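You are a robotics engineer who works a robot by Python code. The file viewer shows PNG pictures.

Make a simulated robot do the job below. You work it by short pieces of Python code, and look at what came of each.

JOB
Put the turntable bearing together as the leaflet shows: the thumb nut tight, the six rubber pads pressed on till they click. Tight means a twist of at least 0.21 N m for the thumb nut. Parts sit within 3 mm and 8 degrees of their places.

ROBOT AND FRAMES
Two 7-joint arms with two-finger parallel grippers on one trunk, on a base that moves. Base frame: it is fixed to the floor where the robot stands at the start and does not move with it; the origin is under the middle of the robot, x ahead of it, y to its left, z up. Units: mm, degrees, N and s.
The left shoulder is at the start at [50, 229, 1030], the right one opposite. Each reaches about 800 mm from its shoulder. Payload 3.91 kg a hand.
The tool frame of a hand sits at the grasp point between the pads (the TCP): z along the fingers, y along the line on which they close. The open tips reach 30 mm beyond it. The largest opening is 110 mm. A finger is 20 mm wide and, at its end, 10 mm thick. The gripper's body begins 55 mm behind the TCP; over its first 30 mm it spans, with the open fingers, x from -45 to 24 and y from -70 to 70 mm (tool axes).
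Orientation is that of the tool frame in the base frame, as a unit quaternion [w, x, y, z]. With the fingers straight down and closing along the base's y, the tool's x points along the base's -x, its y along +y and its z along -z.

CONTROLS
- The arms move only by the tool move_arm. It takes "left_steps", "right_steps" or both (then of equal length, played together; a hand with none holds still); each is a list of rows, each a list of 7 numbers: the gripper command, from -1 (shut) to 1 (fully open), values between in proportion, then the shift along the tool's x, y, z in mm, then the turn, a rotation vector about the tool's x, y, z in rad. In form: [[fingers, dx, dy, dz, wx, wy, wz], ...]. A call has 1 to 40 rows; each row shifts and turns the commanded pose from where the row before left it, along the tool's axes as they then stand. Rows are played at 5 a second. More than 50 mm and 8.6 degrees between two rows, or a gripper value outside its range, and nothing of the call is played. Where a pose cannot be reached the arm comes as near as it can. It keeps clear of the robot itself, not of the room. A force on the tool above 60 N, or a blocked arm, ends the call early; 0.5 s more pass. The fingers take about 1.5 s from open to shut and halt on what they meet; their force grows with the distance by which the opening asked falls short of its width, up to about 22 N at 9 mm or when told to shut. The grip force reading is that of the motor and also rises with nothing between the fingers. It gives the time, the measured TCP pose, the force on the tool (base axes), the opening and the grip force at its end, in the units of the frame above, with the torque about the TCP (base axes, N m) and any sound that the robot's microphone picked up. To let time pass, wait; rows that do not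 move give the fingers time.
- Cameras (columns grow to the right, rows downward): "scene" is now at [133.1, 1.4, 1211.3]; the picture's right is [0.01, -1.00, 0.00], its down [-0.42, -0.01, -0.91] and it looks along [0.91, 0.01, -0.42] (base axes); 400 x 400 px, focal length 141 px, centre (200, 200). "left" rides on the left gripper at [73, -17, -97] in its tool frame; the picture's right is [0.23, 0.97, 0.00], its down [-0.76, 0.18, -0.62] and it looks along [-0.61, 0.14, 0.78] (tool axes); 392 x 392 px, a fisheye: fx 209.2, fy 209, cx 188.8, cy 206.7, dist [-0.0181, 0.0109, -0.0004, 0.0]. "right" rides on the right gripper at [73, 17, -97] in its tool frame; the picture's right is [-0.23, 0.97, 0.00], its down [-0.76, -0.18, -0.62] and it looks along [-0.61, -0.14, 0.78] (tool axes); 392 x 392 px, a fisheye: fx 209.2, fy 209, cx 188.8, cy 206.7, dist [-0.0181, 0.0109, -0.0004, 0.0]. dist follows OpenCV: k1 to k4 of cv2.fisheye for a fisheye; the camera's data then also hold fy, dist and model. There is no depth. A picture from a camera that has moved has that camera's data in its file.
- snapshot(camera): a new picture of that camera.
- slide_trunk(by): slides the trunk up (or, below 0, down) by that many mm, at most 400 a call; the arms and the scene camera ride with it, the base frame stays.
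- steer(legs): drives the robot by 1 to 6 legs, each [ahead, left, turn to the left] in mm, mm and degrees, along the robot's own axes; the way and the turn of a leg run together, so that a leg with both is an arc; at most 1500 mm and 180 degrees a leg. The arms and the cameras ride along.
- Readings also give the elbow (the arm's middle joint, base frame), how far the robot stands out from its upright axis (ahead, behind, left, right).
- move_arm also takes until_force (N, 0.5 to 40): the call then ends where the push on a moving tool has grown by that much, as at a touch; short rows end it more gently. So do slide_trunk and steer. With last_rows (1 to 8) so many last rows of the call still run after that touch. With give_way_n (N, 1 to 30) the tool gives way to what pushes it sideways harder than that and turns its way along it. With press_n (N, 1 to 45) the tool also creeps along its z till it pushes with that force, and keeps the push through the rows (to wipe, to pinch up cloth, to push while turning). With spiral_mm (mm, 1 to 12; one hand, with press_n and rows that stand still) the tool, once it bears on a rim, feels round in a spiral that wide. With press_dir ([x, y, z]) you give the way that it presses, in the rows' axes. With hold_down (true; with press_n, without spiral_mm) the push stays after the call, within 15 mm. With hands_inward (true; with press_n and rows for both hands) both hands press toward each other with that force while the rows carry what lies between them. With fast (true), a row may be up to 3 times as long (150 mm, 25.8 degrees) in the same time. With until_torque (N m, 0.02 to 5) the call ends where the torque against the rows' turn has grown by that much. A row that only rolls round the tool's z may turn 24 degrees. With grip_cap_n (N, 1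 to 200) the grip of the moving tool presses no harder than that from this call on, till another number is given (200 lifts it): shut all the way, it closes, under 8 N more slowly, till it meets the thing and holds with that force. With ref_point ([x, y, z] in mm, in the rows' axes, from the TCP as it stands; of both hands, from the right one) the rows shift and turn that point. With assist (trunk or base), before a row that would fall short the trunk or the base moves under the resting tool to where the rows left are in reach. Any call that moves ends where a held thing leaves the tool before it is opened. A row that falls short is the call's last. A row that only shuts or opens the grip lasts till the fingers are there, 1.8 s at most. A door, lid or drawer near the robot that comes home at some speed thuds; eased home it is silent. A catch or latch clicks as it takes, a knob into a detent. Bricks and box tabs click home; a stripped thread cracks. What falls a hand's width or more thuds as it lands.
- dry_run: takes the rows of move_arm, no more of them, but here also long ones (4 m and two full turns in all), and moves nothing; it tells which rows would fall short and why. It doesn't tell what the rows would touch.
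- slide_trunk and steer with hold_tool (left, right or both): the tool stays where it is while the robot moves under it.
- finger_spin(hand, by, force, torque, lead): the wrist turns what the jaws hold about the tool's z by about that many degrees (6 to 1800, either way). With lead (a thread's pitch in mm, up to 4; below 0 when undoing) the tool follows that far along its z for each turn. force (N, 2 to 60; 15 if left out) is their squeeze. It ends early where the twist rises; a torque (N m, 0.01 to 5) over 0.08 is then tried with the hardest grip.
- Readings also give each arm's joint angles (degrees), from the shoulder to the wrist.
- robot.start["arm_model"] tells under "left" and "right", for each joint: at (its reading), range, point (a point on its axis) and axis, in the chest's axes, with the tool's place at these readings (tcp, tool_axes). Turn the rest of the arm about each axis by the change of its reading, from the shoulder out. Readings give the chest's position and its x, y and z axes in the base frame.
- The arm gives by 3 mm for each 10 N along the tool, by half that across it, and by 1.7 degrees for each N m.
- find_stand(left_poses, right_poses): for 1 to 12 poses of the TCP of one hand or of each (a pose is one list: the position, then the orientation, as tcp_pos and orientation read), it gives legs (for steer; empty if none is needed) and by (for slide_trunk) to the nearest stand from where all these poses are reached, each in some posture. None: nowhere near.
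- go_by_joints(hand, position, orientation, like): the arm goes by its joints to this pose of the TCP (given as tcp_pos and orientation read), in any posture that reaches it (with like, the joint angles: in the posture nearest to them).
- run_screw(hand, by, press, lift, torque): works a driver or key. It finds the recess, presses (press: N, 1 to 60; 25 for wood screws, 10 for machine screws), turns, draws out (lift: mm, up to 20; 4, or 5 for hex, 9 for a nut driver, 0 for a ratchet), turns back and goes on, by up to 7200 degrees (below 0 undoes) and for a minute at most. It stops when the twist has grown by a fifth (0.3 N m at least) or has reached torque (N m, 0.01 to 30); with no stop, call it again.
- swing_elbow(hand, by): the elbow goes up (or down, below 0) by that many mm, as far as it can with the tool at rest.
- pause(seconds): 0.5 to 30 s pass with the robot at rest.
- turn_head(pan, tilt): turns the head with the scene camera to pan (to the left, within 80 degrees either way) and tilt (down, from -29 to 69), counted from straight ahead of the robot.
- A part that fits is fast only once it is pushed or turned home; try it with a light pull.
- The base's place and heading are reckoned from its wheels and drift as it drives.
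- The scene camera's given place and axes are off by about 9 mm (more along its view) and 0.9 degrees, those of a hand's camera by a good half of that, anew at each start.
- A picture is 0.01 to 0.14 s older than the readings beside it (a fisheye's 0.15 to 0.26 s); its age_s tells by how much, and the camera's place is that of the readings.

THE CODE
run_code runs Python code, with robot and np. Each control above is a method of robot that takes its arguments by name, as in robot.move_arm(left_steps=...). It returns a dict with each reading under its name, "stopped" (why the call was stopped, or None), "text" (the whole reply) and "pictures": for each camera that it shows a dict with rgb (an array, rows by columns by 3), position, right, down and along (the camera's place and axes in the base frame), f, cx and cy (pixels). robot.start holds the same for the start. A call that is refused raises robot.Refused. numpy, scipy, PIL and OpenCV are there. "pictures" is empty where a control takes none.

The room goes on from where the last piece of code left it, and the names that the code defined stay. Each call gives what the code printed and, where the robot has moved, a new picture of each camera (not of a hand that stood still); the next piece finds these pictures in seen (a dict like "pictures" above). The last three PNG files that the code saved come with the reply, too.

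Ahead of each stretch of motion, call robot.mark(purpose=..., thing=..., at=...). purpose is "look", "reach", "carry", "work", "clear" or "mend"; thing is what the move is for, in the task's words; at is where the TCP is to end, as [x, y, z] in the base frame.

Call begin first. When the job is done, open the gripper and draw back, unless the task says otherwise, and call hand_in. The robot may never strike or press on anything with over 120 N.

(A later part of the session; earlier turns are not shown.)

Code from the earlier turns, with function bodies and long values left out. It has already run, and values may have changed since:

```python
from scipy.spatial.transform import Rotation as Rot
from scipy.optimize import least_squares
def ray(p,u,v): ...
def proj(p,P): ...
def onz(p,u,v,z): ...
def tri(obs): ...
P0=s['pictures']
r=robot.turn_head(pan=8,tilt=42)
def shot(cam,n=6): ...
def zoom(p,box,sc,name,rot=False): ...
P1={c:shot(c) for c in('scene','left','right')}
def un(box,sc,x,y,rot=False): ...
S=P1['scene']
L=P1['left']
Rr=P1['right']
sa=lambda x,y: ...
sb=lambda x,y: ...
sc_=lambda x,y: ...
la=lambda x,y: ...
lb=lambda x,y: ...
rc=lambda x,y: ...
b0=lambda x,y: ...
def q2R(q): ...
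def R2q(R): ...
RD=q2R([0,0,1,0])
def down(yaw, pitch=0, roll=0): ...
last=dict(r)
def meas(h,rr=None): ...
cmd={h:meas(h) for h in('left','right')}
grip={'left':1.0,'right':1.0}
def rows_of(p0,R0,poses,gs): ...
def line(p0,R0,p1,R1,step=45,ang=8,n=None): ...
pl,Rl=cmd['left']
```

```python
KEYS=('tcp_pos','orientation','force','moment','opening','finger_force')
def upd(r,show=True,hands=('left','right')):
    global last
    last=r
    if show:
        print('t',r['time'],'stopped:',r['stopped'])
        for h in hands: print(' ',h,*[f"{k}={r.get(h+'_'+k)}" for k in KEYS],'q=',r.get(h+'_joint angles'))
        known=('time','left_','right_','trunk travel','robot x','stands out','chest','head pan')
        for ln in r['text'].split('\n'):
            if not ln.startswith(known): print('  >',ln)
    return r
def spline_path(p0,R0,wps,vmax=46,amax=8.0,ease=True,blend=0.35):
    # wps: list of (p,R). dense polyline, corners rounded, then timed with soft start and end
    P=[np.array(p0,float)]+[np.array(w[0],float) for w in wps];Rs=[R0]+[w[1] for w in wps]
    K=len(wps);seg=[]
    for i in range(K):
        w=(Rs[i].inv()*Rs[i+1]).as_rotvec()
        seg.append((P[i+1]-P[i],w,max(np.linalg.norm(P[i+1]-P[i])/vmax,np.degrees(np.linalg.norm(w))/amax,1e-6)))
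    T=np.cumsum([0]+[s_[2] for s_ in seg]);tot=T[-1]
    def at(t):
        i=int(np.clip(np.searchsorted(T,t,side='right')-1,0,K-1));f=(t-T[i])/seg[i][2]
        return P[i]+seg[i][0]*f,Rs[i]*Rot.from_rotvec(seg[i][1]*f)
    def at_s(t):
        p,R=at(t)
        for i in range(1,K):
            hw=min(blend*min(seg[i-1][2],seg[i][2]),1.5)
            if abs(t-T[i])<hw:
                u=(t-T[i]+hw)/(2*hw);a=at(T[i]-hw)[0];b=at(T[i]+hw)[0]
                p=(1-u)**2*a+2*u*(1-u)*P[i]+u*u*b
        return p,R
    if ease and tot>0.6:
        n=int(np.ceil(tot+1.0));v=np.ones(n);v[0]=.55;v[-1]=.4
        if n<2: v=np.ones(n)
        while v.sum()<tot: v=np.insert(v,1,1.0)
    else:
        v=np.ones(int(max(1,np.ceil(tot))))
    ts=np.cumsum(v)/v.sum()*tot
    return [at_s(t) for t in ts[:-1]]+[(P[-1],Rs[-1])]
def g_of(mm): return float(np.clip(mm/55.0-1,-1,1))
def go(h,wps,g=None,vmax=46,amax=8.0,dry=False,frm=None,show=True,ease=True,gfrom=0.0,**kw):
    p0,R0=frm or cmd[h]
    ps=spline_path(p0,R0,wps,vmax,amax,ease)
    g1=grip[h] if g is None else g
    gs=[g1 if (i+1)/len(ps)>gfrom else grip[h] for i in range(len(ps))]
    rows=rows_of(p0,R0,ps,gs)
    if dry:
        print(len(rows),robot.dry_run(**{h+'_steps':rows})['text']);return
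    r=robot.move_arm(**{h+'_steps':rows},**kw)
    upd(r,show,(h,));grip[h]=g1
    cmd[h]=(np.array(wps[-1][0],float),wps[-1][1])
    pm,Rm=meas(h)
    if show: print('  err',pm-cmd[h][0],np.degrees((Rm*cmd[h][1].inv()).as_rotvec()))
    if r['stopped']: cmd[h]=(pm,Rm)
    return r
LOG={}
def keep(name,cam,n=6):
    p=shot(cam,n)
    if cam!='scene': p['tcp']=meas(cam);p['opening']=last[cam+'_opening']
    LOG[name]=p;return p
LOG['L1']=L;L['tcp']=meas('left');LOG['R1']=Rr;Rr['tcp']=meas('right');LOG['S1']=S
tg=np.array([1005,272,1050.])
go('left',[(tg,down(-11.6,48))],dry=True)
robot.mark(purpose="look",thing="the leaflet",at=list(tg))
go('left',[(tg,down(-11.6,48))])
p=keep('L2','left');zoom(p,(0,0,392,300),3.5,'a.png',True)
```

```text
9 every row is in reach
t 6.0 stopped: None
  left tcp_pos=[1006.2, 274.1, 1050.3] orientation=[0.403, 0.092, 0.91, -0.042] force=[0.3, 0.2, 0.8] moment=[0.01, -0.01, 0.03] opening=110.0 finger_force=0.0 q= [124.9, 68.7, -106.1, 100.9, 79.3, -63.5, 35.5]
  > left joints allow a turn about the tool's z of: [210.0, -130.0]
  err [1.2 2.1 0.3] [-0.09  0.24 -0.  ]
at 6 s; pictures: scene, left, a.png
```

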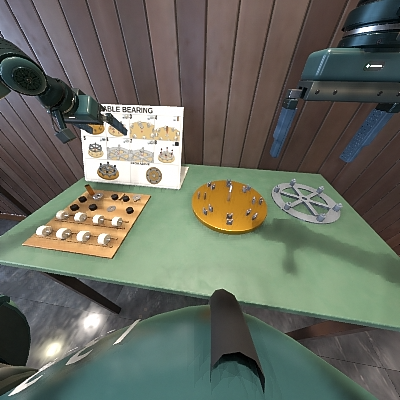

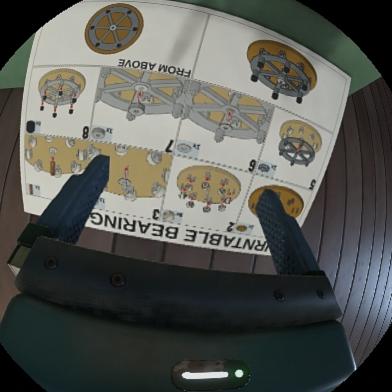

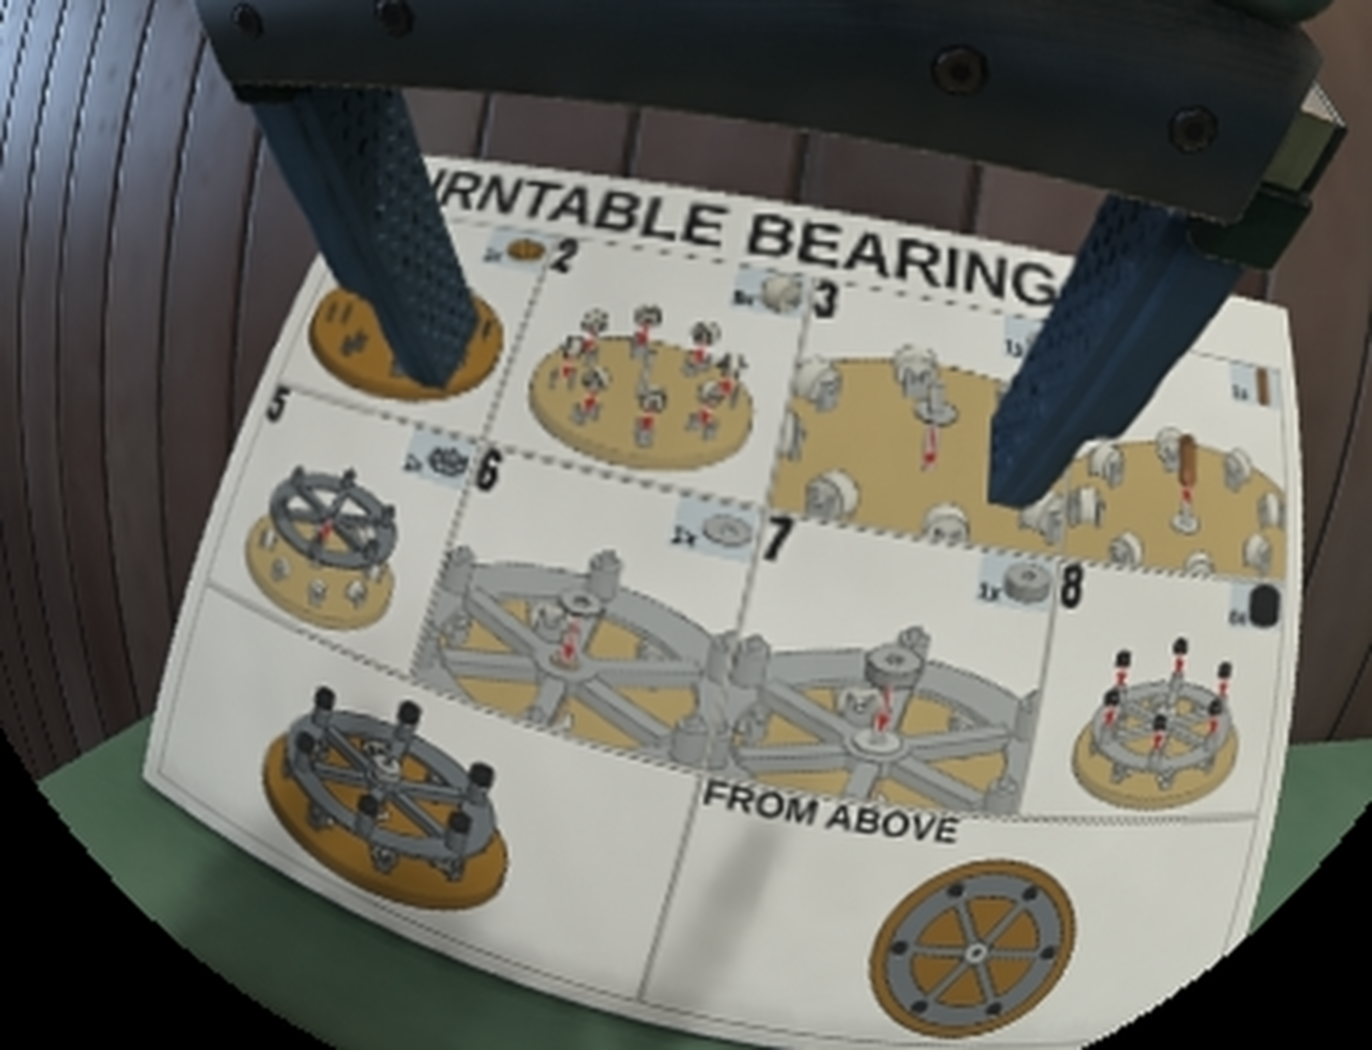

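```python
p=keep('L2','left',12)
zoom(p,(15,130,175,225),8,'a.png',True)
zoom(p,(90,60,280,165),7,'b.png',True)
zoom(p,(160,150,260,235),10,'c.png',True)
```

```text
at 6 s; pictures: a.png, b.png, c.png
```

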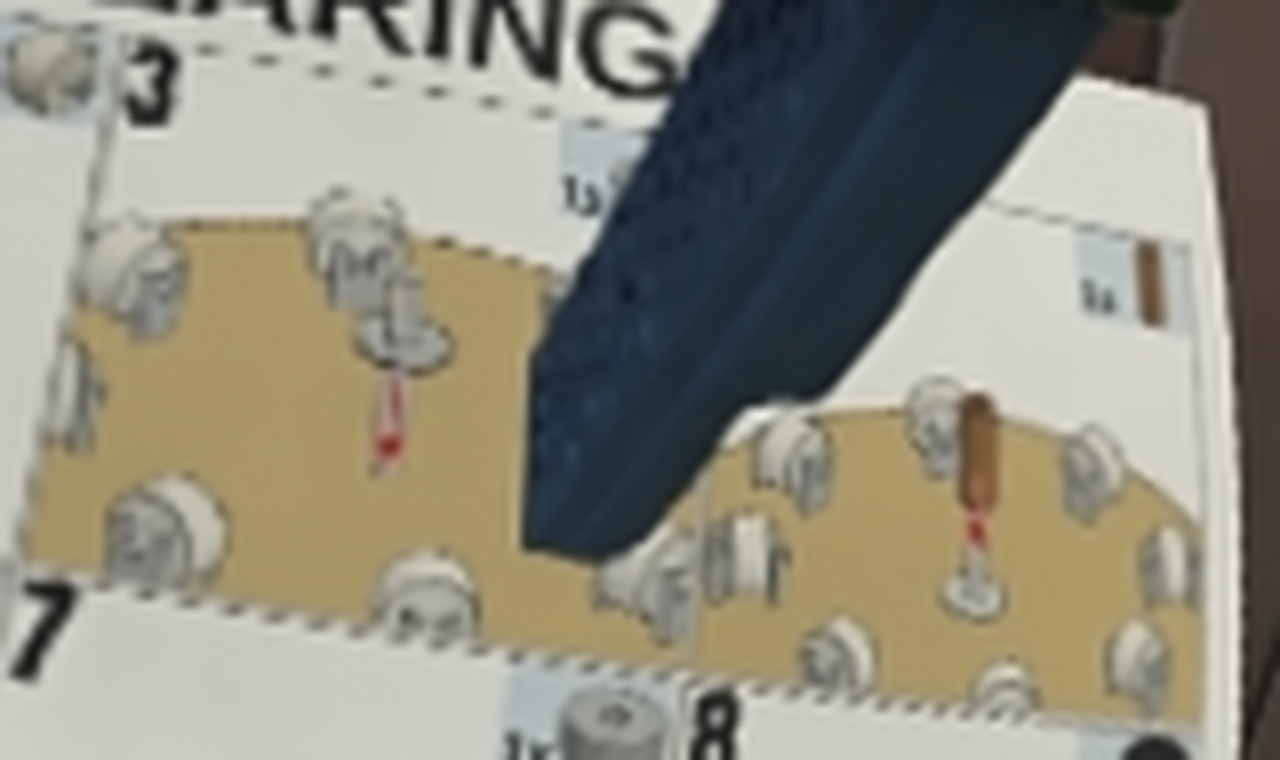

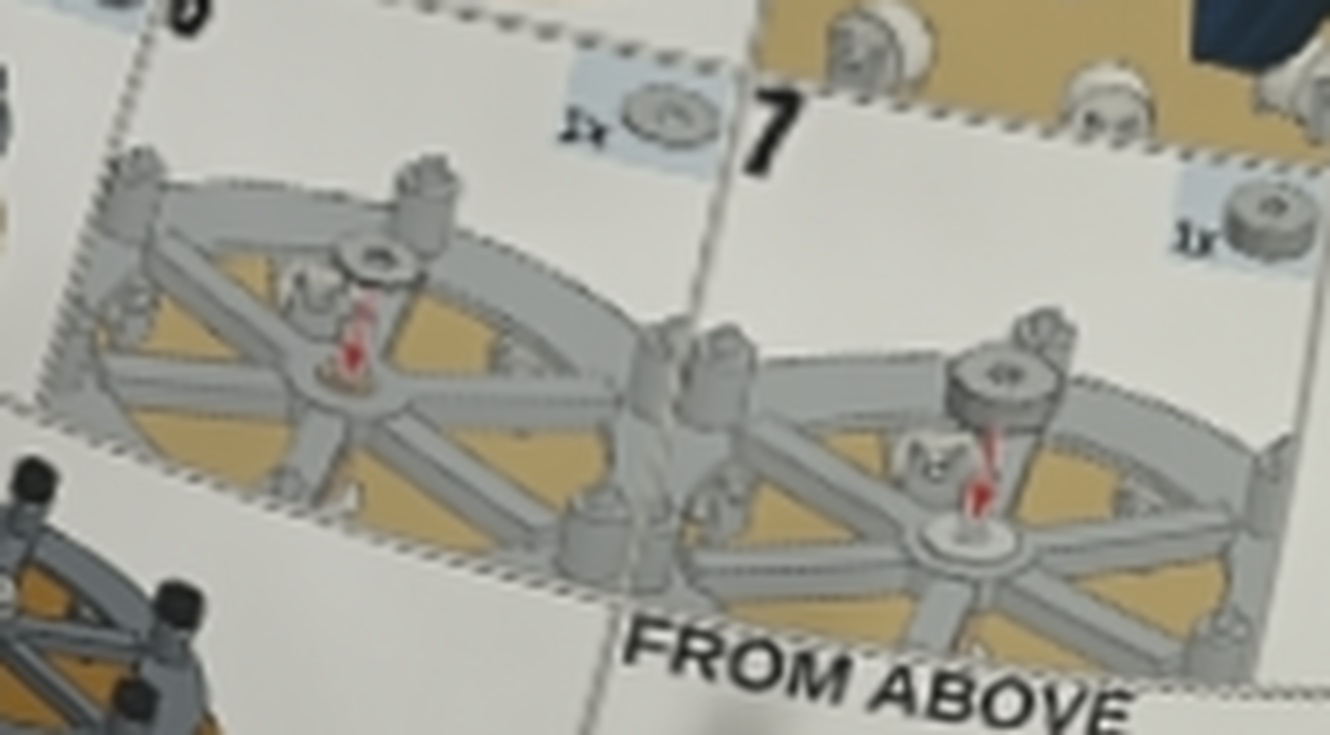

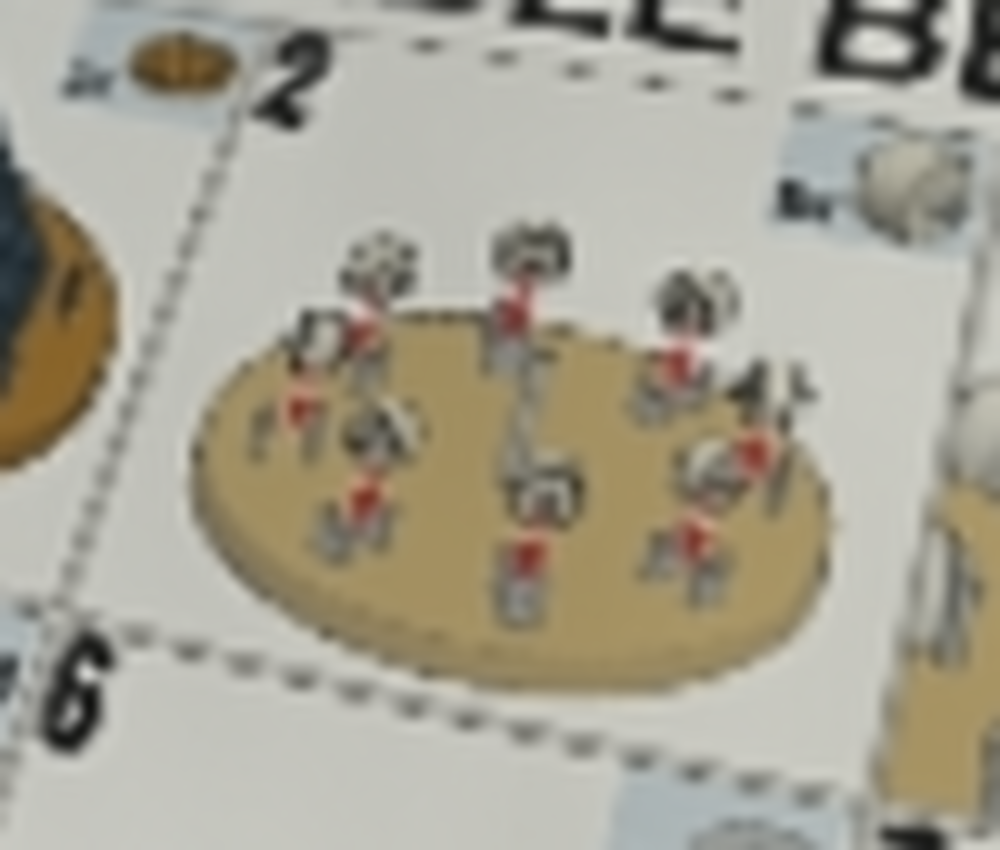

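```python
A=lambda *a:np.array(a,float)
Y0=-101.6
h1=(A(738,250,950),down(Y0))
go('left',[h1,(A(735,243,865),down(Y0))],dry=True)
def dry(h,wps):
    p0,R0=cmd[h];rows=rows_of(p0,R0,wps,[grip[h]]*len(wps));print(robot.dry_run(**{h+'_steps':rows})['text'])
C=A(879,-120,0)
for ang in range(0,360,45):
    a=np.radians(ang-3);P=C+97*A(np.cos(a),np.sin(a),0)
    yw=(ang-3+180)%180-180
    print(ang,yw,end=' ')
    dry('left',[h1,(A(735,243,865),down(Y0)),(A(735,243,930),down(Y0)),(P+[0,0,940],down(yw)),(P+[0,0,880],down(yw))])
print(last['text'])
```

```text
16 every row is in reach
0 -3 left hand would fall short: row 4, 5 (row 4: the arm is stretched; short by 9.0 mm and 2.0 degrees; the last pose is in reach with the trunk moved by 50.0 mm; with assist the robot looks for a place from which the rows are in reach)
45 -138 every row is in reach
90 -93 every row is in reach
135 -48 every row is in reach
180 -3 left hand would fall short: row 4, 5 (row 4: the arm would meet the other arm; short by 7.0 mm and 2.0 degrees; the last pose is in reach with the trunk moved by 50.0 mm; with assist the robot looks for a place from which the rows are in reach)
225 -138 left hand would fall short: row 4 (row 4: the arm would meet the other arm; short by 47.0 mm and 4.0 degrees; another posture of the arm reaches the last pose; with assist the robot looks for a place from which the rows are in reach)
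270 -93 left hand would fall short: row 4 (row 4: joint 2 at its end (1 is at the shoulder); short by 4.0 mm and 0.0 degrees; another posture of the arm reaches the last pose; with assist the robot looks for a place from which the rows are in reach)
315 -48 left hand would fall short: row 4, 5 (row 4: joint 2 at its end (1 is at the shoulder); short by 29.0 mm and 3.0 degrees; no clear posture reaches the last pose from here; it does with the base 100.0 mm ahead and 0.0 to the left; it does with the tool turned by [-2.0, -30.0, 0.0] degrees about the base axes; with assist the robot looks for a place from which the rows are in reach)
time: 6.0
left_tcp_pos: [1006.2, 274.1, 1050.3]
left_orientation: [0.403, 0.092, 0.91, -0.042]
left_force: [0.3, 0.2, 0.8]
left_moment: [0.01, -0.01, 0.03]
left_opening: 110.0
left_finger_force: 0.0
left_joint angles: [124.9, 68.7, -106.1, 100.9, 79.3, -63.5, 35.5]
left_elbow: [646.5, 490.2, 1099.3]
right_tcp_pos: [735.4, -205.5, 1092.9]
right_orientation: [0.001, 0.103, 0.995, 0.0]
right_force: [-0.8, 0.5, 0.0]
right_moment: [-0.03, -0.01, 0.01]
right_opening: 109.8
right_finger_force: 0.1
right_joint angles: [115.6, 36.6, -75.0, 98.3, -62.9, 115.2, -109.3]
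right_elbow: [584.5, -426.5, 1146.9]
left joints allow a turn about the tool's z of: [210.0, -130.0]
trunk travel left (down, up): [-250.0, 253.0]
robot x, y, heading: [384.8, 21.2, -11.7]
stands out: [585.0, 295.0, 575.0, 466.0]
chest position: [386.5, 20.9, 1030.4]
chest axes: [[0.9795, -0.2012, 0.0001], [0.2012, 0.9795, -0.0001], [0.0, 0.0001, 1.0]]
head pan, tilt: [7.9, 42.0]
at 6 s; pictures: scene
```

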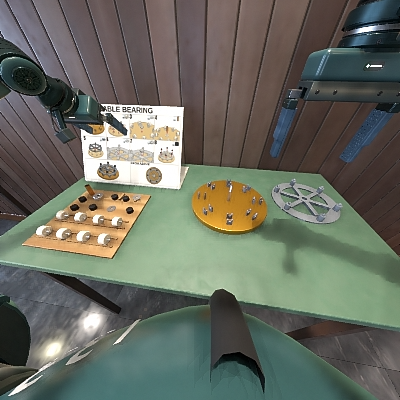

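```python
robot.mark(purpose="reach",thing="the rollers",at=[1015,150,1160])
upd(robot.slide_trunk(by=110),False)
upd(robot.steer(legs=[[35,-120,0]]))
print(last['robot x, y, heading'],last['chest position'],last['stands out'])
```

```text
t 9.5 stopped: None
  left tcp_pos=[1013.9, 142.4, 1160.2] orientation=[0.402, 0.093, 0.91, -0.042] force=[-0.9, -0.3, 0.0] moment=[0.02, 0.01, 0.01] opening=110.0 finger_force=0.2 q= [125.0, 68.5, -106.1, 101.0, 79.3, -63.6, 35.8]
  right tcp_pos=[744.9, -335.8, 1202.3] orientation=[0.0, 0.104, 0.995, 0.002] force=[0.5, -1.2, -0.8] moment=[0.07, 0.04, 0.0] opening=109.8 finger_force=0.0 q= [115.6, 36.7, -75.1, 98.2, -62.8, 115.2, -109.3]
[396.8, -107.9, -11.5] [394.3, -108.8, 1139.3] [585.0, 295.0, 574.0, 468.0]
at 9 s; pictures: scene, right, left
```

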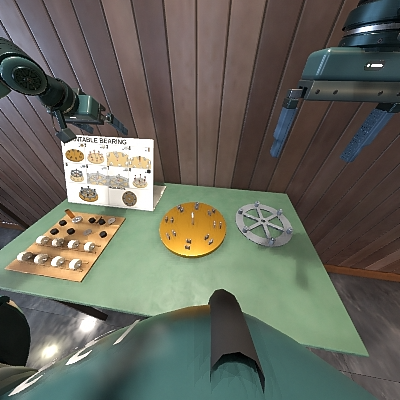

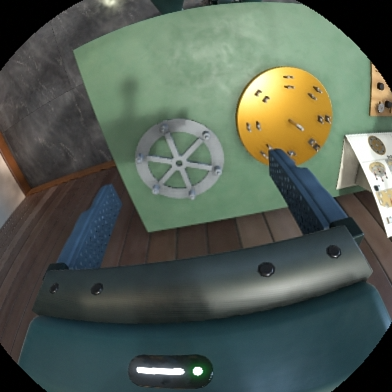

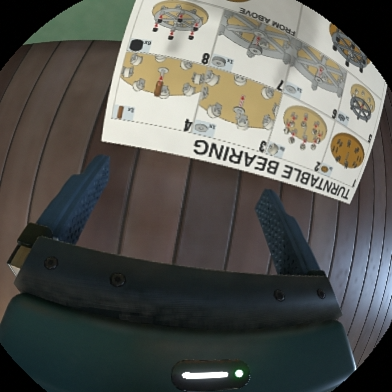

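```python
cmd={h:meas(h) for h in('left','right')}
p=keep('L3','left',10);keep('R2','right');keep('S2','scene')
zoom(p,(110,40,310,150),7,'a.png',True)
for ang in range(0,360,45):
    a=np.radians(ang-3);P=C+97*A(np.cos(a),np.sin(a),0)
    yw=(ang-3+180)%180-180
    print(ang,yw,end=' ')
    dry('left',[h1,(A(735,243,865),down(Y0)),(A(735,243,930),down(Y0)),(P+[0,0,940],down(yw)),(P+[0,0,880],down(yw))])
dry('left',[h1,(A(776,419,865),down(Y0)),(A(947,377,930),down(Y0)),(A(947,377,880),down(Y0))])
```

```text
0 -3 every row is in reach
45 -138 every row is in reach
90 -93 every row is in reach
135 -48 every row is in reach
180 -3 every row is in reach
225 -138 every row is in reach
270 -93 every row is in reach
315 -48 every row is in reach
every row is in reach
at 9 s; pictures: scene, a.png
```

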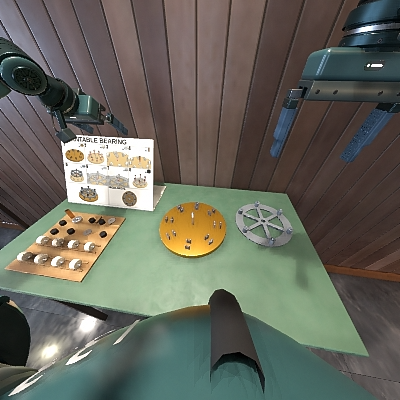

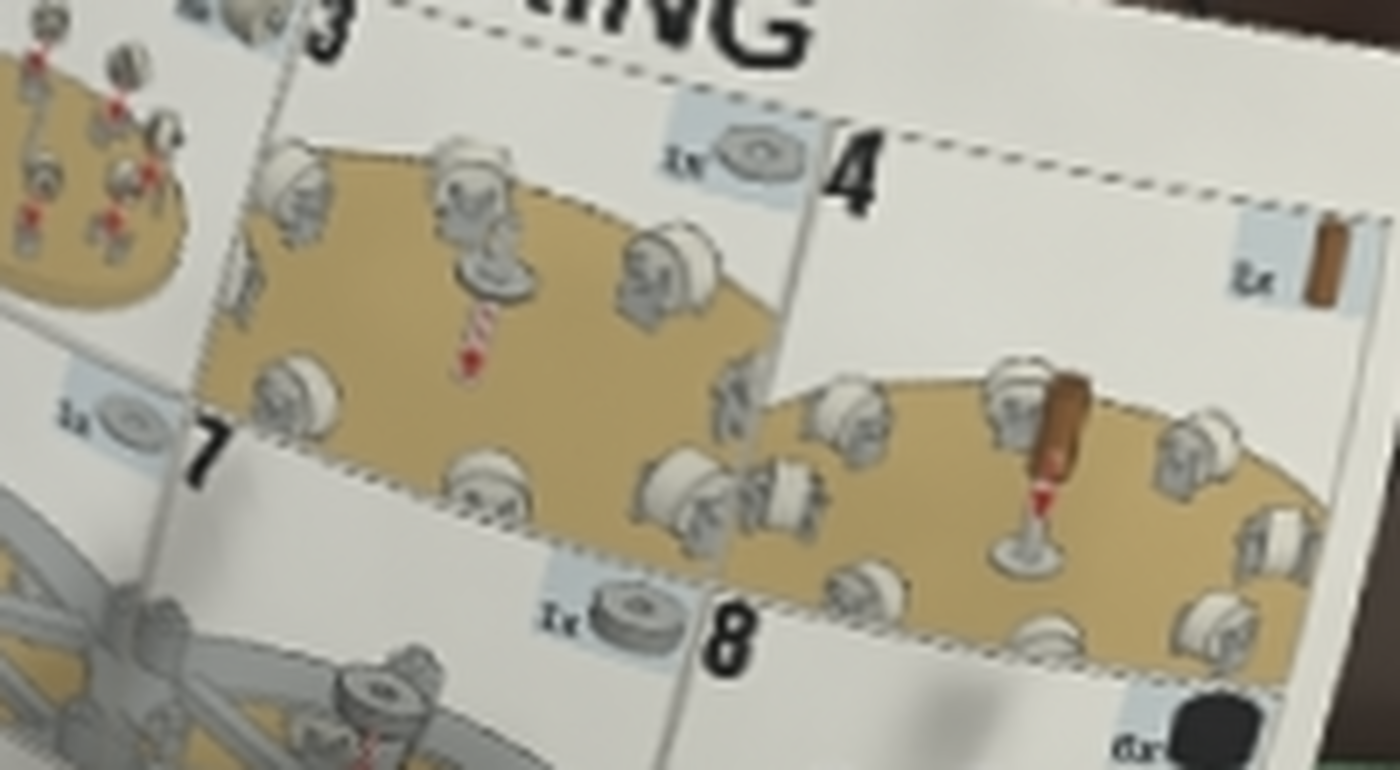

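```python
robot.mark(purpose="reach",thing="the first roller",at=[735,243,865])
go('left',[(A(830,215,1020),down(-55,8))])
p=keep('L4','left');zoom(p,(0,0,392,270),3.5,'a.png',True)
```

```text
t 11.8 stopped: None
  left tcp_pos=[830.2, 217.3, 1018.9] orientation=[0.063, 0.46, 0.885, -0.035] force=[0.4, -0.2, -0.2] moment=[0.04, 0.0, -0.03] opening=110.0 finger_force=0.0 q= [118.0, 89.6, -104.9, 116.0, 98.5, -93.8, -16.0]
  > left joints allow a turn about the tool's z of: [150.0, -180.0]
  err [ 0.2  2.3 -1.1] [-0.35  0.04  0.06]
at 12 s; pictures: scene, left, a.png
```

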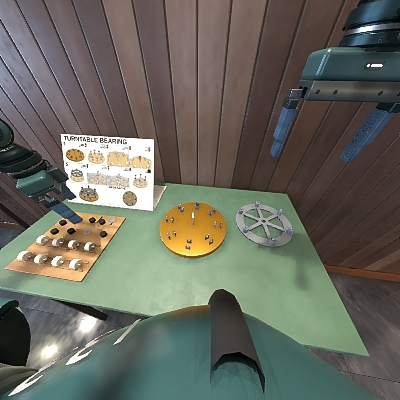

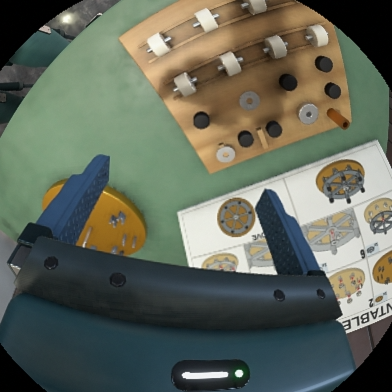

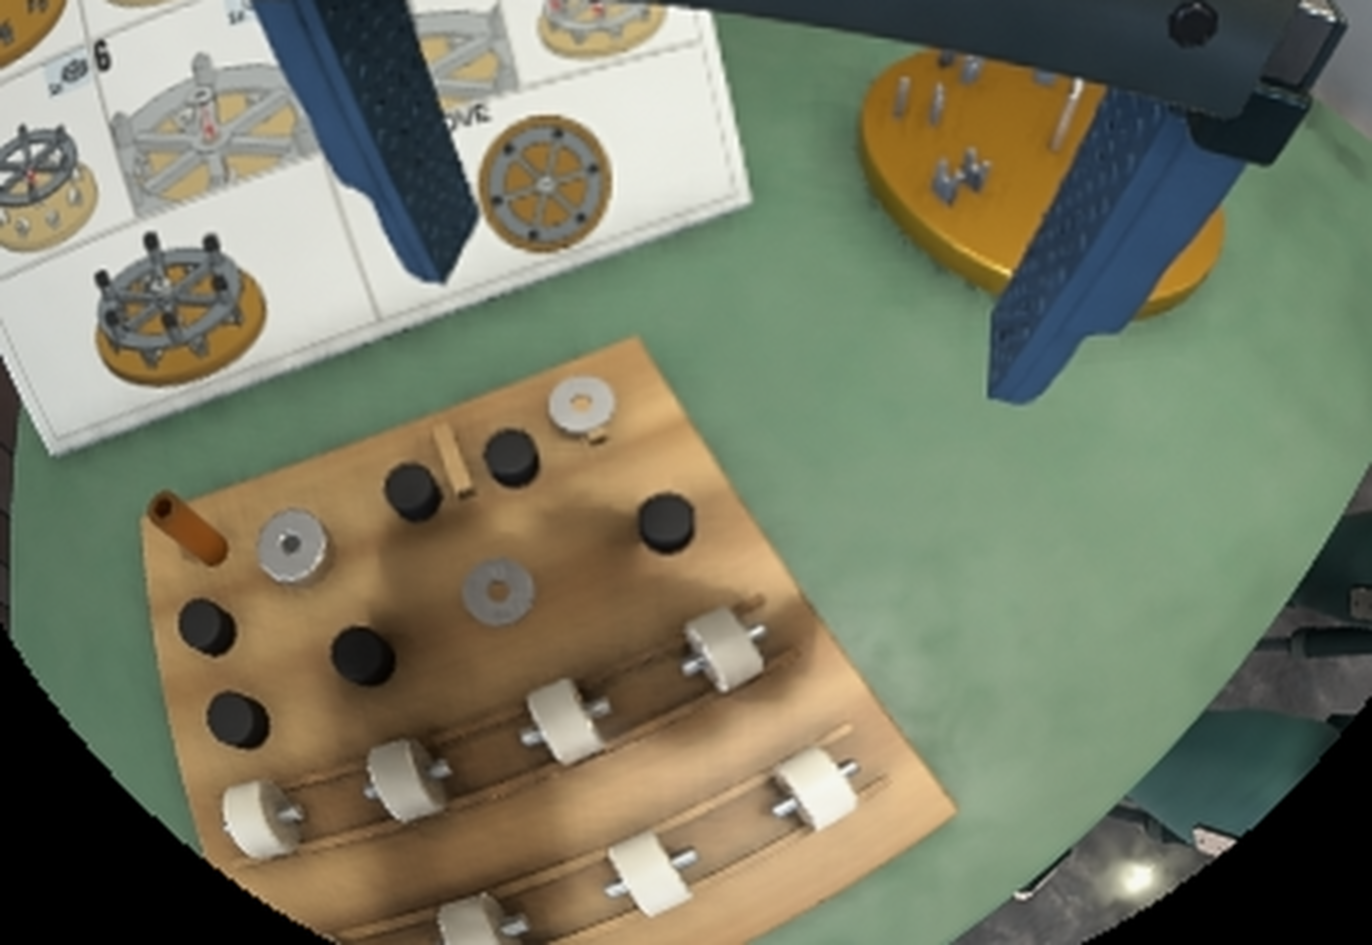

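```python
go('left',[(A(742,248,935),down(Y0))])
p=keep('L5','left');zoom(p,(0,0,392,270),3.5,'a.png',True)
```

```text
t 13.5 stopped: None
  left tcp_pos=[741.6, 248.6, 934.6] orientation=[0.002, 0.775, 0.632, 0.002] force=[0.1, -0.4, 0.3] moment=[0.05, 0.0, -0.01] opening=110.0 finger_force=0.1 q= [114.7, 106.3, -113.7, 131.2, 84.9, -94.3, -63.9]
  > left joints allow a turn about the tool's z of: [100.0, -230.0]
  err [-0.4  0.6 -0.4] [-0.03 -0.32 -0.01]
at 13 s; pictures: scene, left, a.png
```

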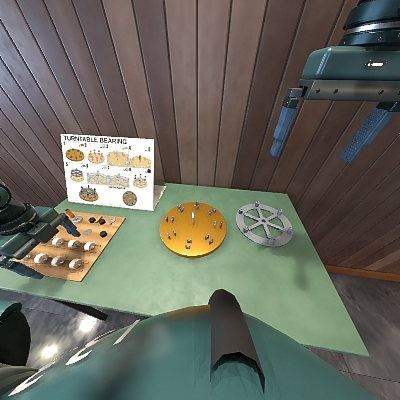

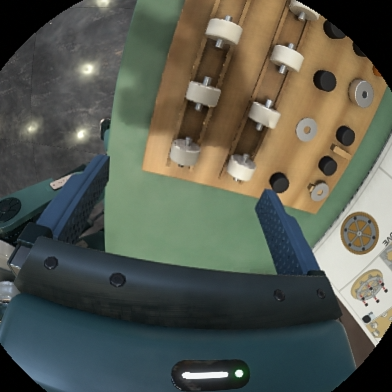

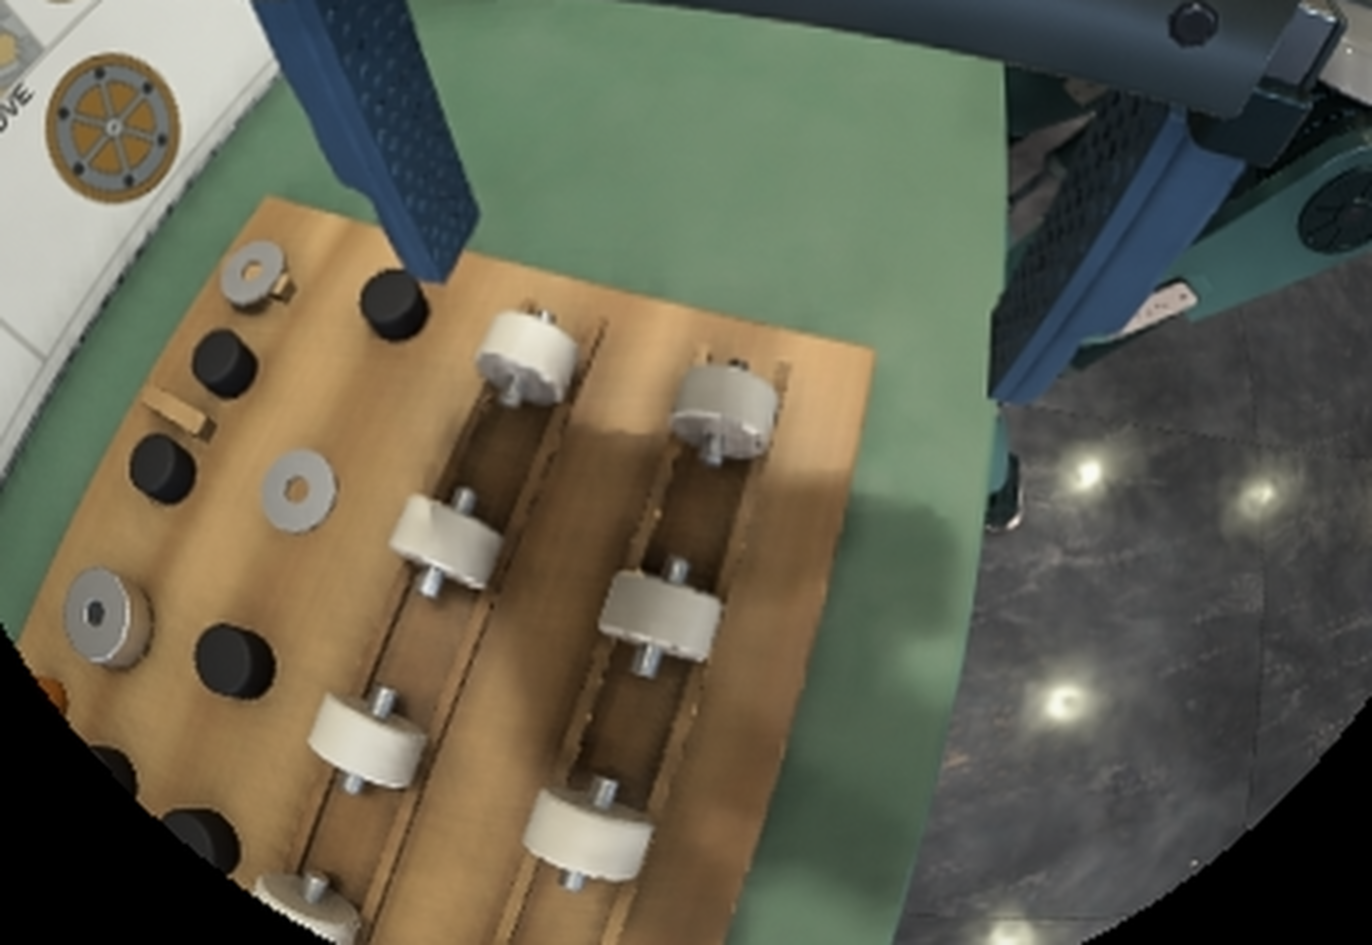

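```python
FB=(0,0,392,270)
def toolcam(p):
    t,R=p['tcp'];return R.inv().apply(p['position']-t),R.inv().as_matrix()@np.stack([p['right'],p['down'],p['along']],1)
for k in('L1','L2','L3','L4','L5'): 
    a,b=toolcam(LOG[k]);print(k,a,b.T.ravel())
p=LOG['L5'];t,R=p['tcp']
for sy in(1,-1):
  for x,y in((-10,55),(10,55),(10,65)):
    uv=proj(p,t+R.apply([x,sy*y,30]));print(x,sy*y,(391-uv[0]+.5)*3.5-.5,(269-uv[1]+.5)*3.5-.5)
zoom(p,(240,175,300,235),16,'a.png',True);zoom(p,(70,140,130,200),16,'b.png',True)
zoom(p,(150,70,300,200),8,'c.png',True)
```

```text
L1 [ 71.85 -17.97 -98.75] [ 0.23  0.97  0.   -0.76  0.18 -0.62 -0.61  0.14  0.78]
L2 [ 72.93 -19.16 -96.55] [ 0.23  0.97  0.   -0.76  0.18 -0.62 -0.61  0.14  0.78]
L3 [ 71.95 -18.51 -95.74] [ 0.23  0.97 -0.   -0.76  0.18 -0.62 -0.61  0.14  0.78]
L4 [ 70.29 -18.11 -98.25] [ 0.23  0.97 -0.   -0.76  0.18 -0.62 -0.61  0.14  0.78]
L5 [ 73.3  -15.12 -95.74] [ 0.23  0.97  0.   -0.76  0.18 -0.62 -0.61  0.14  0.78]
-10 55 487.79597106010567 230.84019848154452
10 55 451.7859158744383 303.81417685768054
10 65 412.6041954823206 293.53191868937256
-10 -55 985.9216501801158 326.44278572808963
10 -55 982.8541889071711 412.8792930588904
10 -65 1029.4521164529183 419.7976909404424
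at 13 s; pictures: a.png, b.png, c.png
```

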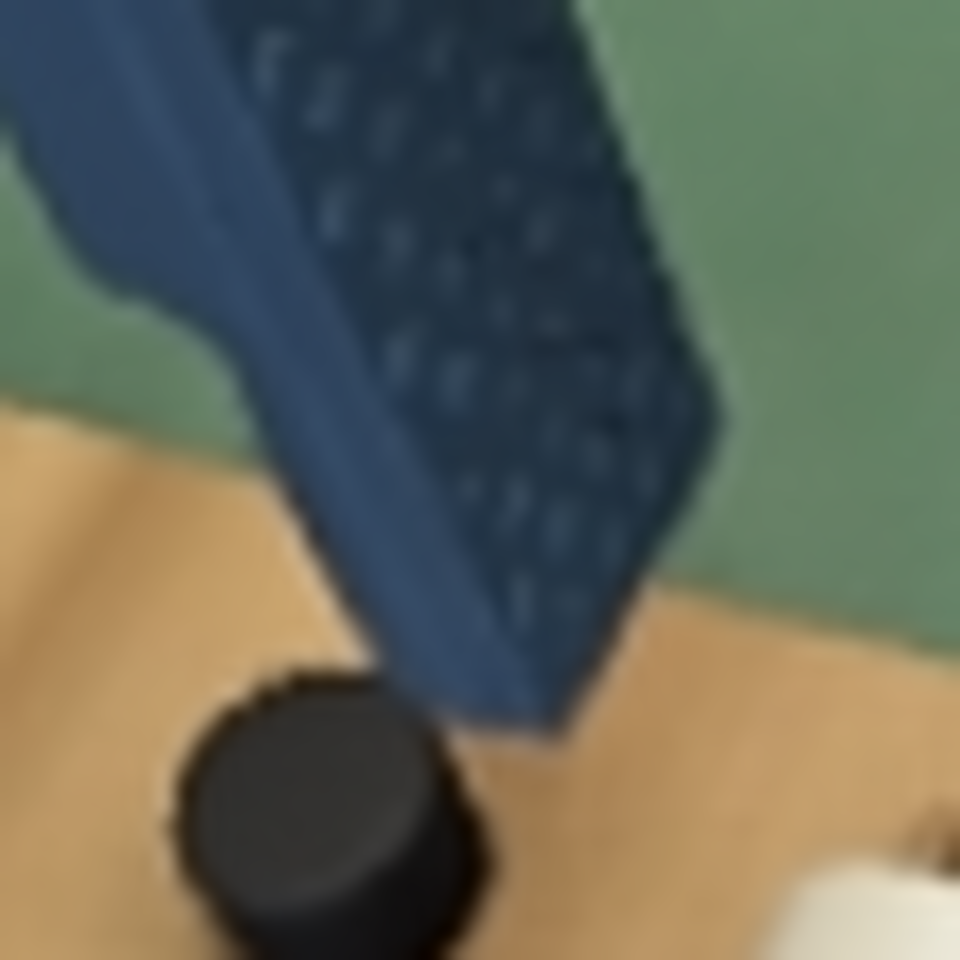

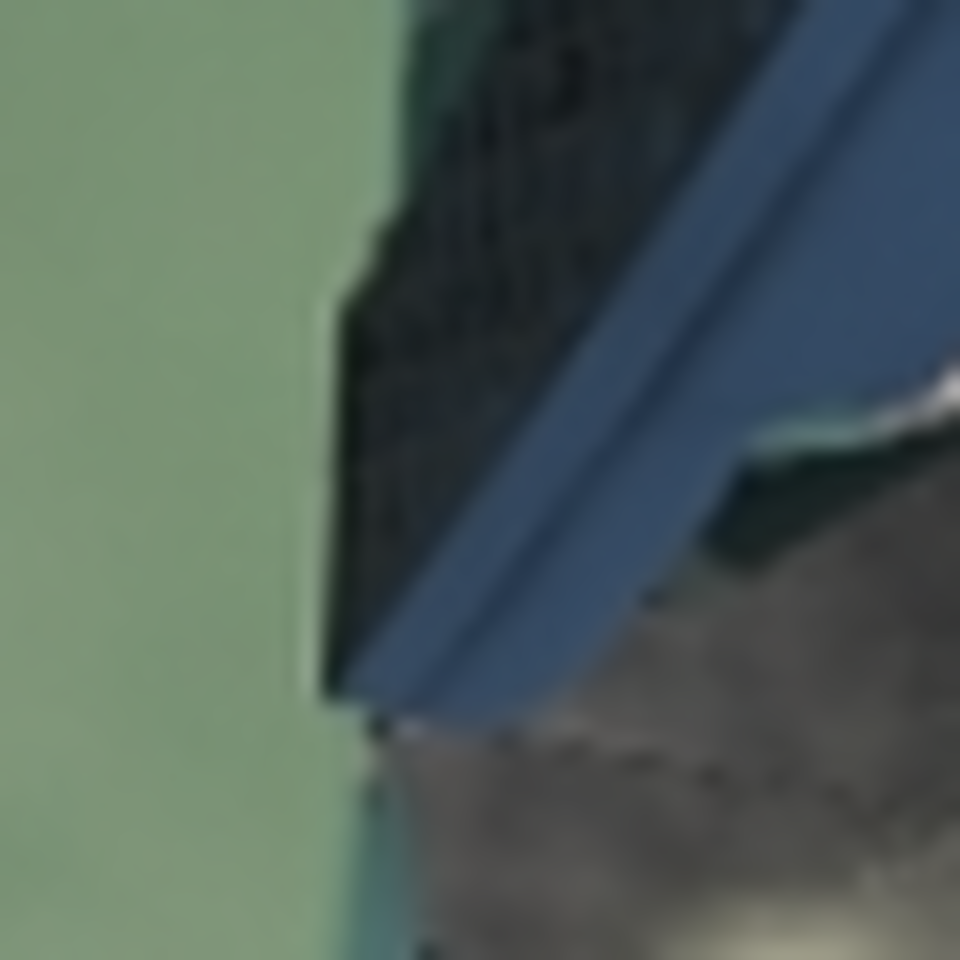

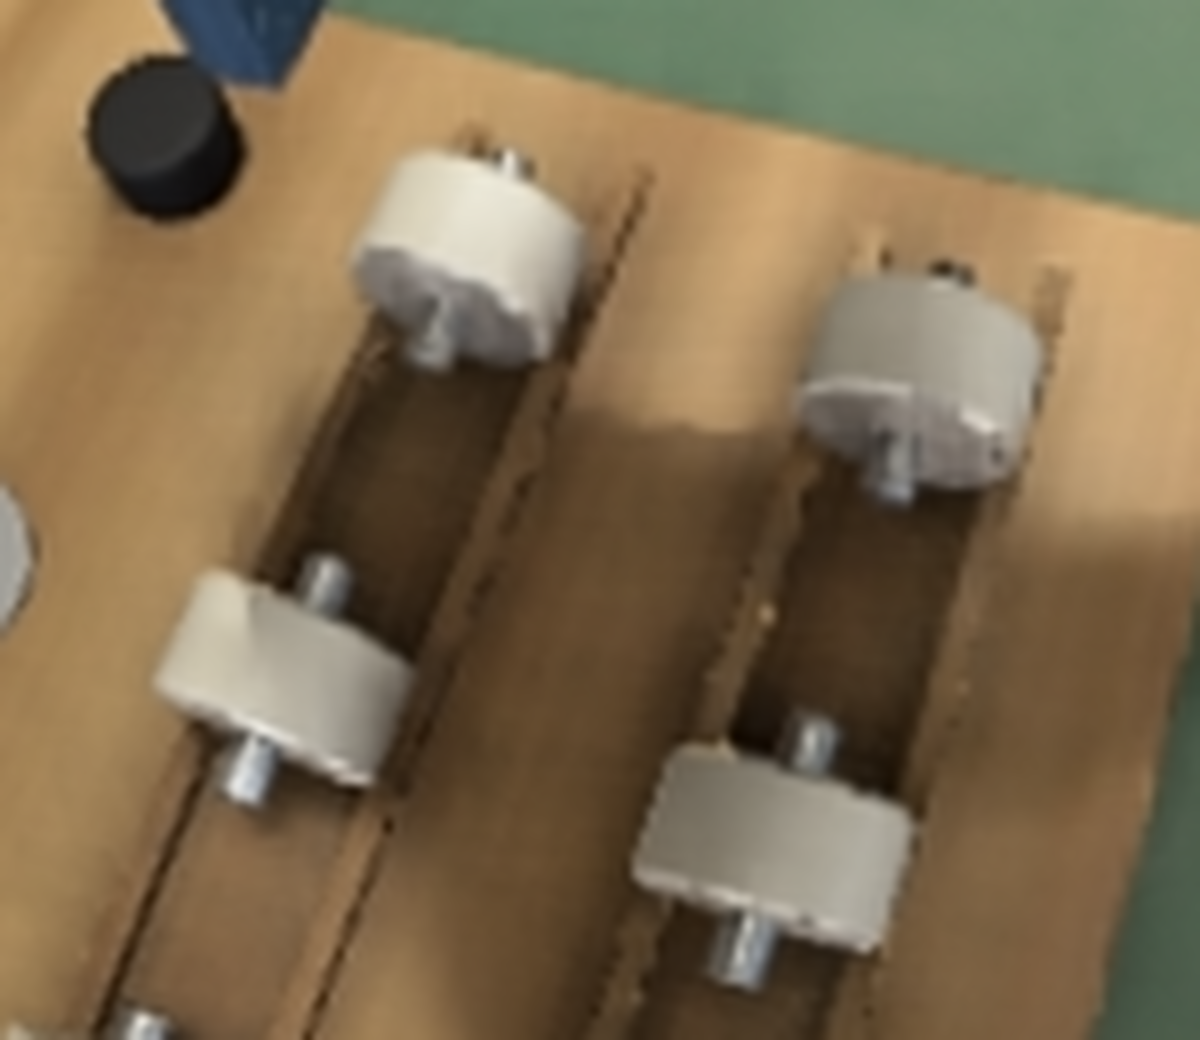

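```python
for i in range(3):
    r=robot.snapshot(camera='left');p=r['pictures']['left']
    print([k for k in r if k not in('pictures','text')], p['position'],p['age_s'])
print(r['text'])
print(LOG['L5']['position'],np.round(np.array(p['right']),5).tolist())
for k in('L1','L2','L3','L4','L5'): print(k,LOG[k]['position'],LOG[k]['tcp'][0])
p5=keep('L5b','left',6);print(np.abs(p5['rgb']-LOG['L5']['rgb']).mean())
print(seen['left']['position'] if 'left' in seen else seen.keys())
```

```text
['stopped', 'taken'] [ 741.   323.5 1030.3] 0.212
['stopped', 'taken'] [ 741.   323.5 1030.3] 0.212
['stopped', 'taken'] [ 741.   323.5 1030.3] 0.212
taken
[ 741.   323.5 1030.3] [0.9996, 0.0271, 0.0037]
L1 [ 655.3   97.7 1284.6] [ 729.5  100.7 1186. ]
L2 [ 884.3  279.6 1061.2] [1006.2  274.1 1050.3]
L3 [ 893.4  148.5 1171.5] [1013.9  142.4 1160.2]
L4 [ 767.6  275.6 1106.1] [ 830.2  217.3 1018.9]
L5 [ 741.   323.5 1030.3] [741.6 248.6 934.6]
0.9431595342218521
[ 741.   323.5 1030.3]
at 13 s; pictures: none, as the robot has not moved
```

```python
np.set_printoptions(precision=2,suppress=True,linewidth=170)
def orth(M):
    u,_,vt=np.linalg.svd(M);return u@vt
MOUNT={'left':[A(73,-17,-97),Rot.from_matrix(orth(np.mean([toolcam(LOG[k])[1] for k in('L1','L2','L3','L4','L5')],0)))],
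       'right':[A(73,17,-97),Rot.from_matrix(orth(np.mean([toolcam(LOG[k])[1] for k in('R1','R2')],0)))]}
MOUNT0={h:[MOUNT[h][0].copy(),MOUNT[h][1]] for h in MOUNT}
for k in('L1','L2','L3','L4','L5'):
    print(k,np.degrees((Rot.from_matrix(orth(toolcam(LOG[k])[1]))*MOUNT['left'][1].inv()).as_rotvec()))
print(toolcam(LOG['R1'])[0],toolcam(LOG['R2'])[0])
def mk(p,pos,Rc):
    q={k:p[k] for k in('f','fy','cx','cy','dist','model','rgb','tcp','opening') if k in p};M=Rc.as_matrix()
    q.update(position=pos,right=M[:,0],down=M[:,1],along=M[:,2]);return q
def cal(p,h='left',tcp=None,mount=None):
    t,R=tcp or p['tcp'];m=mount or MOUNT[h]
    q=mk(p,t+R.apply(m[0]),R*m[1]);q['tcp']=(t,R);return q
f35=lambda x,y:un(FB,3.5,x,y,True)
OBS={'bdFR':{'L1':la(1090,240)[1:],'L4':f35(639,337),'L5':f35(268,197)},
'bdNR':{'L1':la(828,990)[1:],'L4':f35(956,812),'L5':f35(875,350)},
'wflat':{'L1':la(695,397)[1:],'L4':f35(499,591),'L5':f35(298,490)},
'wrest':{'L1':la(940,270)[1:],'L4':f35(581,404),'L5':f35(252,272)},
'nut':{'L1':la(546,212)[1:],'L4':f35(291,545),'L5':f35(95,613)},
'sleeve':{'L1':la(441,93)[1:],'L4':f35(163,506)},
'topview':{'L1':lb(722,558)[1:],'L2':un((0,0,392,300),3.5,975,953,True),'L4':f35(545,184),'L5':f35(113,128)},
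'leafBL':{'L2':un((0,0,392,300),3.5,143,775,True),'L4':f35(52,456)},
'leafBR':{'L1':lb(1062,765)[1:],'L4':f35(752,201)}}
TIPS={'left':[((-10,55,30),un((240,175,300,235),16,725,410,True)),((10,55,30),un((240,175,300,235),16,560,740,True)),
      ((-10,-55,30),un((70,140,130,200),16,340,305,True)),((10,-55,30),un((70,140,130,200),16,322,703,True))]}
def BA(OBS,h='left',pre=('L1','L2'),sp=0.5,sr=0.12,spx=0.4,tipw=1.0,src='tcp',verbose=True):
    views=sorted({v for o in OBS.values() for v in o});names=list(OBS)
    base={}
    for v in views:
        p=LOG[v]
        if src=='tcp': base[v]=p['tcp']
        else:
            Rc=Rot.from_matrix(orth(np.stack([p['right'],p['down'],p['along']],1)));R=Rc*MOUNT0[h][1].inv()
            base[v]=(p['position']-R.apply(MOUNT0[h][0]),R)
    X0=np.array([tri([(cal(LOG[v],h),*uv) for v,uv in OBS[n].items()])[0] for n in names])
    idx={v:np.array([i for i,n in enumerate(names) if v in OBS[n]]) for v in views}
    uvs={v:np.array([OBS[names[i]][v] for i in idx[v]]) for v in views}
    nv=len(views)
    def unpack(x):
        m=[MOUNT0[h][0]+x[:3],Rot.from_rotvec(np.radians(x[3:6]))*MOUNT0[h][1]]
        cams={}
        for j,v in enumerate(views):
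            d=x[10+6*j:16+6*j];t,R=base[v];t=t+d[:3];R=Rot.from_rotvec(np.radians(d[3:]))*R
            if v in pre:
                Rz=Rot.from_euler('z',x[8],degrees=True);c=A(390,-50,0);t=Rz.apply(t-c)+c+[x[6],x[7],0];R=Rz*R
            cams[v]=cal(LOG[v],h,(t,R),m)
        return m,cams,x[10+6*nv:].reshape(-1,3)
    def res(x):
        m,cams,X=unpack(x);o=[]
        for v in views: o.append(((proj(cams[v],X[idx[v]])-uvs[v])/spx).ravel())
        c=cal(LOG[views[0]],h,(np.zeros(3),Rot.identity()),m)
        for P,uv in TIPS.get(h,[]): o.append((proj(c,A(P[0]+np.sign(P[0])*x[9],P[1],P[2]))-uv)/0.5*tipw)
        o+= [x[:3]/3.5,x[3:6]/0.4,x[6:8]/5,x[8:9]/0.5,x[9:10]/0.5]
        d=x[10:10+6*nv].reshape(-1,6);o+=[(d[:,:3]/sp).ravel(),(d[:,3:]/sr).ravel()]
        return np.concatenate(o)
    x0=np.concatenate([np.zeros(10+6*nv),X0.ravel()])
    sol=least_squares(res,x0,loss='soft_l1',f_scale=2.0)
    m,cams,X=unpack(sol.x)
    if verbose:
        sd=np.sqrt(np.diag(np.linalg.pinv(sol.jac.T@sol.jac)))
        print(src,'cost',round(sol.cost,1),'n',len(sol.fun),'mount',sol.x[:6],'sd',sd[:6],'drift',sol.x[6:10])
        for j,v in enumerate(views): print(' ',v,sol.x[10+6*j:16+6*j],'rms',np.sqrt(np.mean((proj(cams[v],X[idx[v]])-uvs[v])**2)).round(2),len(idx[v]))
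        c=cal(LOG[views[0]],h,(np.zeros(3),Rot.identity()),m)
        print('  tips',[np.round(proj(c,A(*P))-uv,1) for P,uv in TIPS.get(h,[])])
    return m,cams,dict(zip(names,X))
for src in('cam','tcp'):
  for tw in (0,1):
    m,cams,X=BA(OBS,src=src,tipw=tw)
for n in X: print(n,X[n])
```

```text
L1 [ 0.03  0.08 -0.08]
L2 [ 0.05  0.02 -0.  ]
L3 [-0.15 -0.07  0.07]
L4 [-0.03  0.06  0.03]
L5 [ 0.1  -0.09 -0.01]
[ 73.29  15.31 -97.  ] [ 73.11  15.81 -97.21]
cam cost 15.7 n 92 mount [ 5.38  0.94  5.51 -0.22 -0.13 -0.24] sd [1.8  1.57 2.81 0.21 0.27 0.22] drift [-3.23 -1.06 -0.24 -0.  ]
  L1 [-0.08  0.    0.13  0.04 -0.    0.  ] rms 0.16 8
  L2 [ 0.05 -0.01  0.2   0.02 -0.02 -0.  ] rms 0.09 2
  L4 [-0.09 -0.02 -0.96 -0.    0.07 -0.22] rms 0.23 9
  L5 [ 0.12  0.03  0.4  -0.07 -0.04  0.3 ] rms 0.25 6
  tips [array([-3.8,  2.7]), array([-3.6,  3. ]), array([-0.6,  4.4]), array([-1.1,  5. ])]
cam cost 25.0 n 92 mount [ 1.16 -0.16  6.   -0.23  0.01 -0.34] sd [0.56 0.57 0.57 0.18 0.22 0.15] drift [-6.17 -2.77 -0.19 -0.1 ]
  L1 [ 0.08 -0.18  0.26  0.   -0.09 -0.07] rms 0.21 8
  L2 [-0.13  0.15 -0.27  0.04  0.03 -0.01] rms 0.12 2
  L4 [-0.79  0.02 -0.77  0.03  0.14 -0.23] rms 0.25 9
  L5 [ 0.9   0.01  0.79 -0.07 -0.19  0.37] rms 0.25 6
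  tips [array([-0.6, -0.2]), array([-0.1, -0.4]), array([0.4, 0.5]), array([0.1, 0.3])]
tcp cost 14.2 n 92 mount [ 5.57 -0.1   2.58 -0.04 -0.2  -0.7 ] sd [1.72 1.55 2.52 0.21 0.26 0.24] drift [-3.54  1.25 -0.16  0.  ]
  L1 [-0.02  0.08  0.13  0.07 -0.02  0.01] rms 0.17 8
  L2 [-0.01 -0.07  0.16  0.   -0.01 -0.01] rms 0.09 2
  L4 [-0.16 -0.09 -0.31 -0.    0.06 -0.22] rms 0.18 9
  L5 [ 0.19  0.08  0.01 -0.06 -0.    0.35] rms 0.26 6
  tips [array([-4.1,  1.2]), array([-3.9,  1.8]), array([1.7, 1.9]), array([1.5, 2.8])]
tcp cost 26.9 n 92 mount [ 1.42 -0.51  5.97 -0.23 -0.09 -0.56] sd [0.6  0.58 0.6  0.18 0.24 0.15] drift [-7.11 -2.21 -0.12 -0.07]
  L1 [ 0.21 -0.05  0.29  0.03 -0.17 -0.04] rms 0.16 8
  L2 [-0.28  0.03 -0.44  0.    0.07 -0.02] rms 0.18 2
  L4 [-1.08 -0.3  -0.08  0.    0.12 -0.2 ] rms 0.23 9
  L5 [ 1.3   0.32  0.2  -0.02 -0.13  0.54] rms 0.23 6
  tips [array([-0.8, -0. ]), array([-0.3, -0.1]), array([0.5, 0.3]), array([0.3, 0.1])]
bdFR [937.77 156.87 822.31]
bdNR [693.02 210.94 817.57]
wflat [872.15 277.54 824.92]
wrest [917.95 202.52 832.92]
nut [926.56 339.09 843.67]
sleeve [954.09 377.97 869.82]
topview [1019.33  150.62  860.71]
leafBL [1068.1   466.1   815.68]
leafBR [973.64  48.09 821.85]
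at 13 s; pictures: none, as the robot has not moved
```

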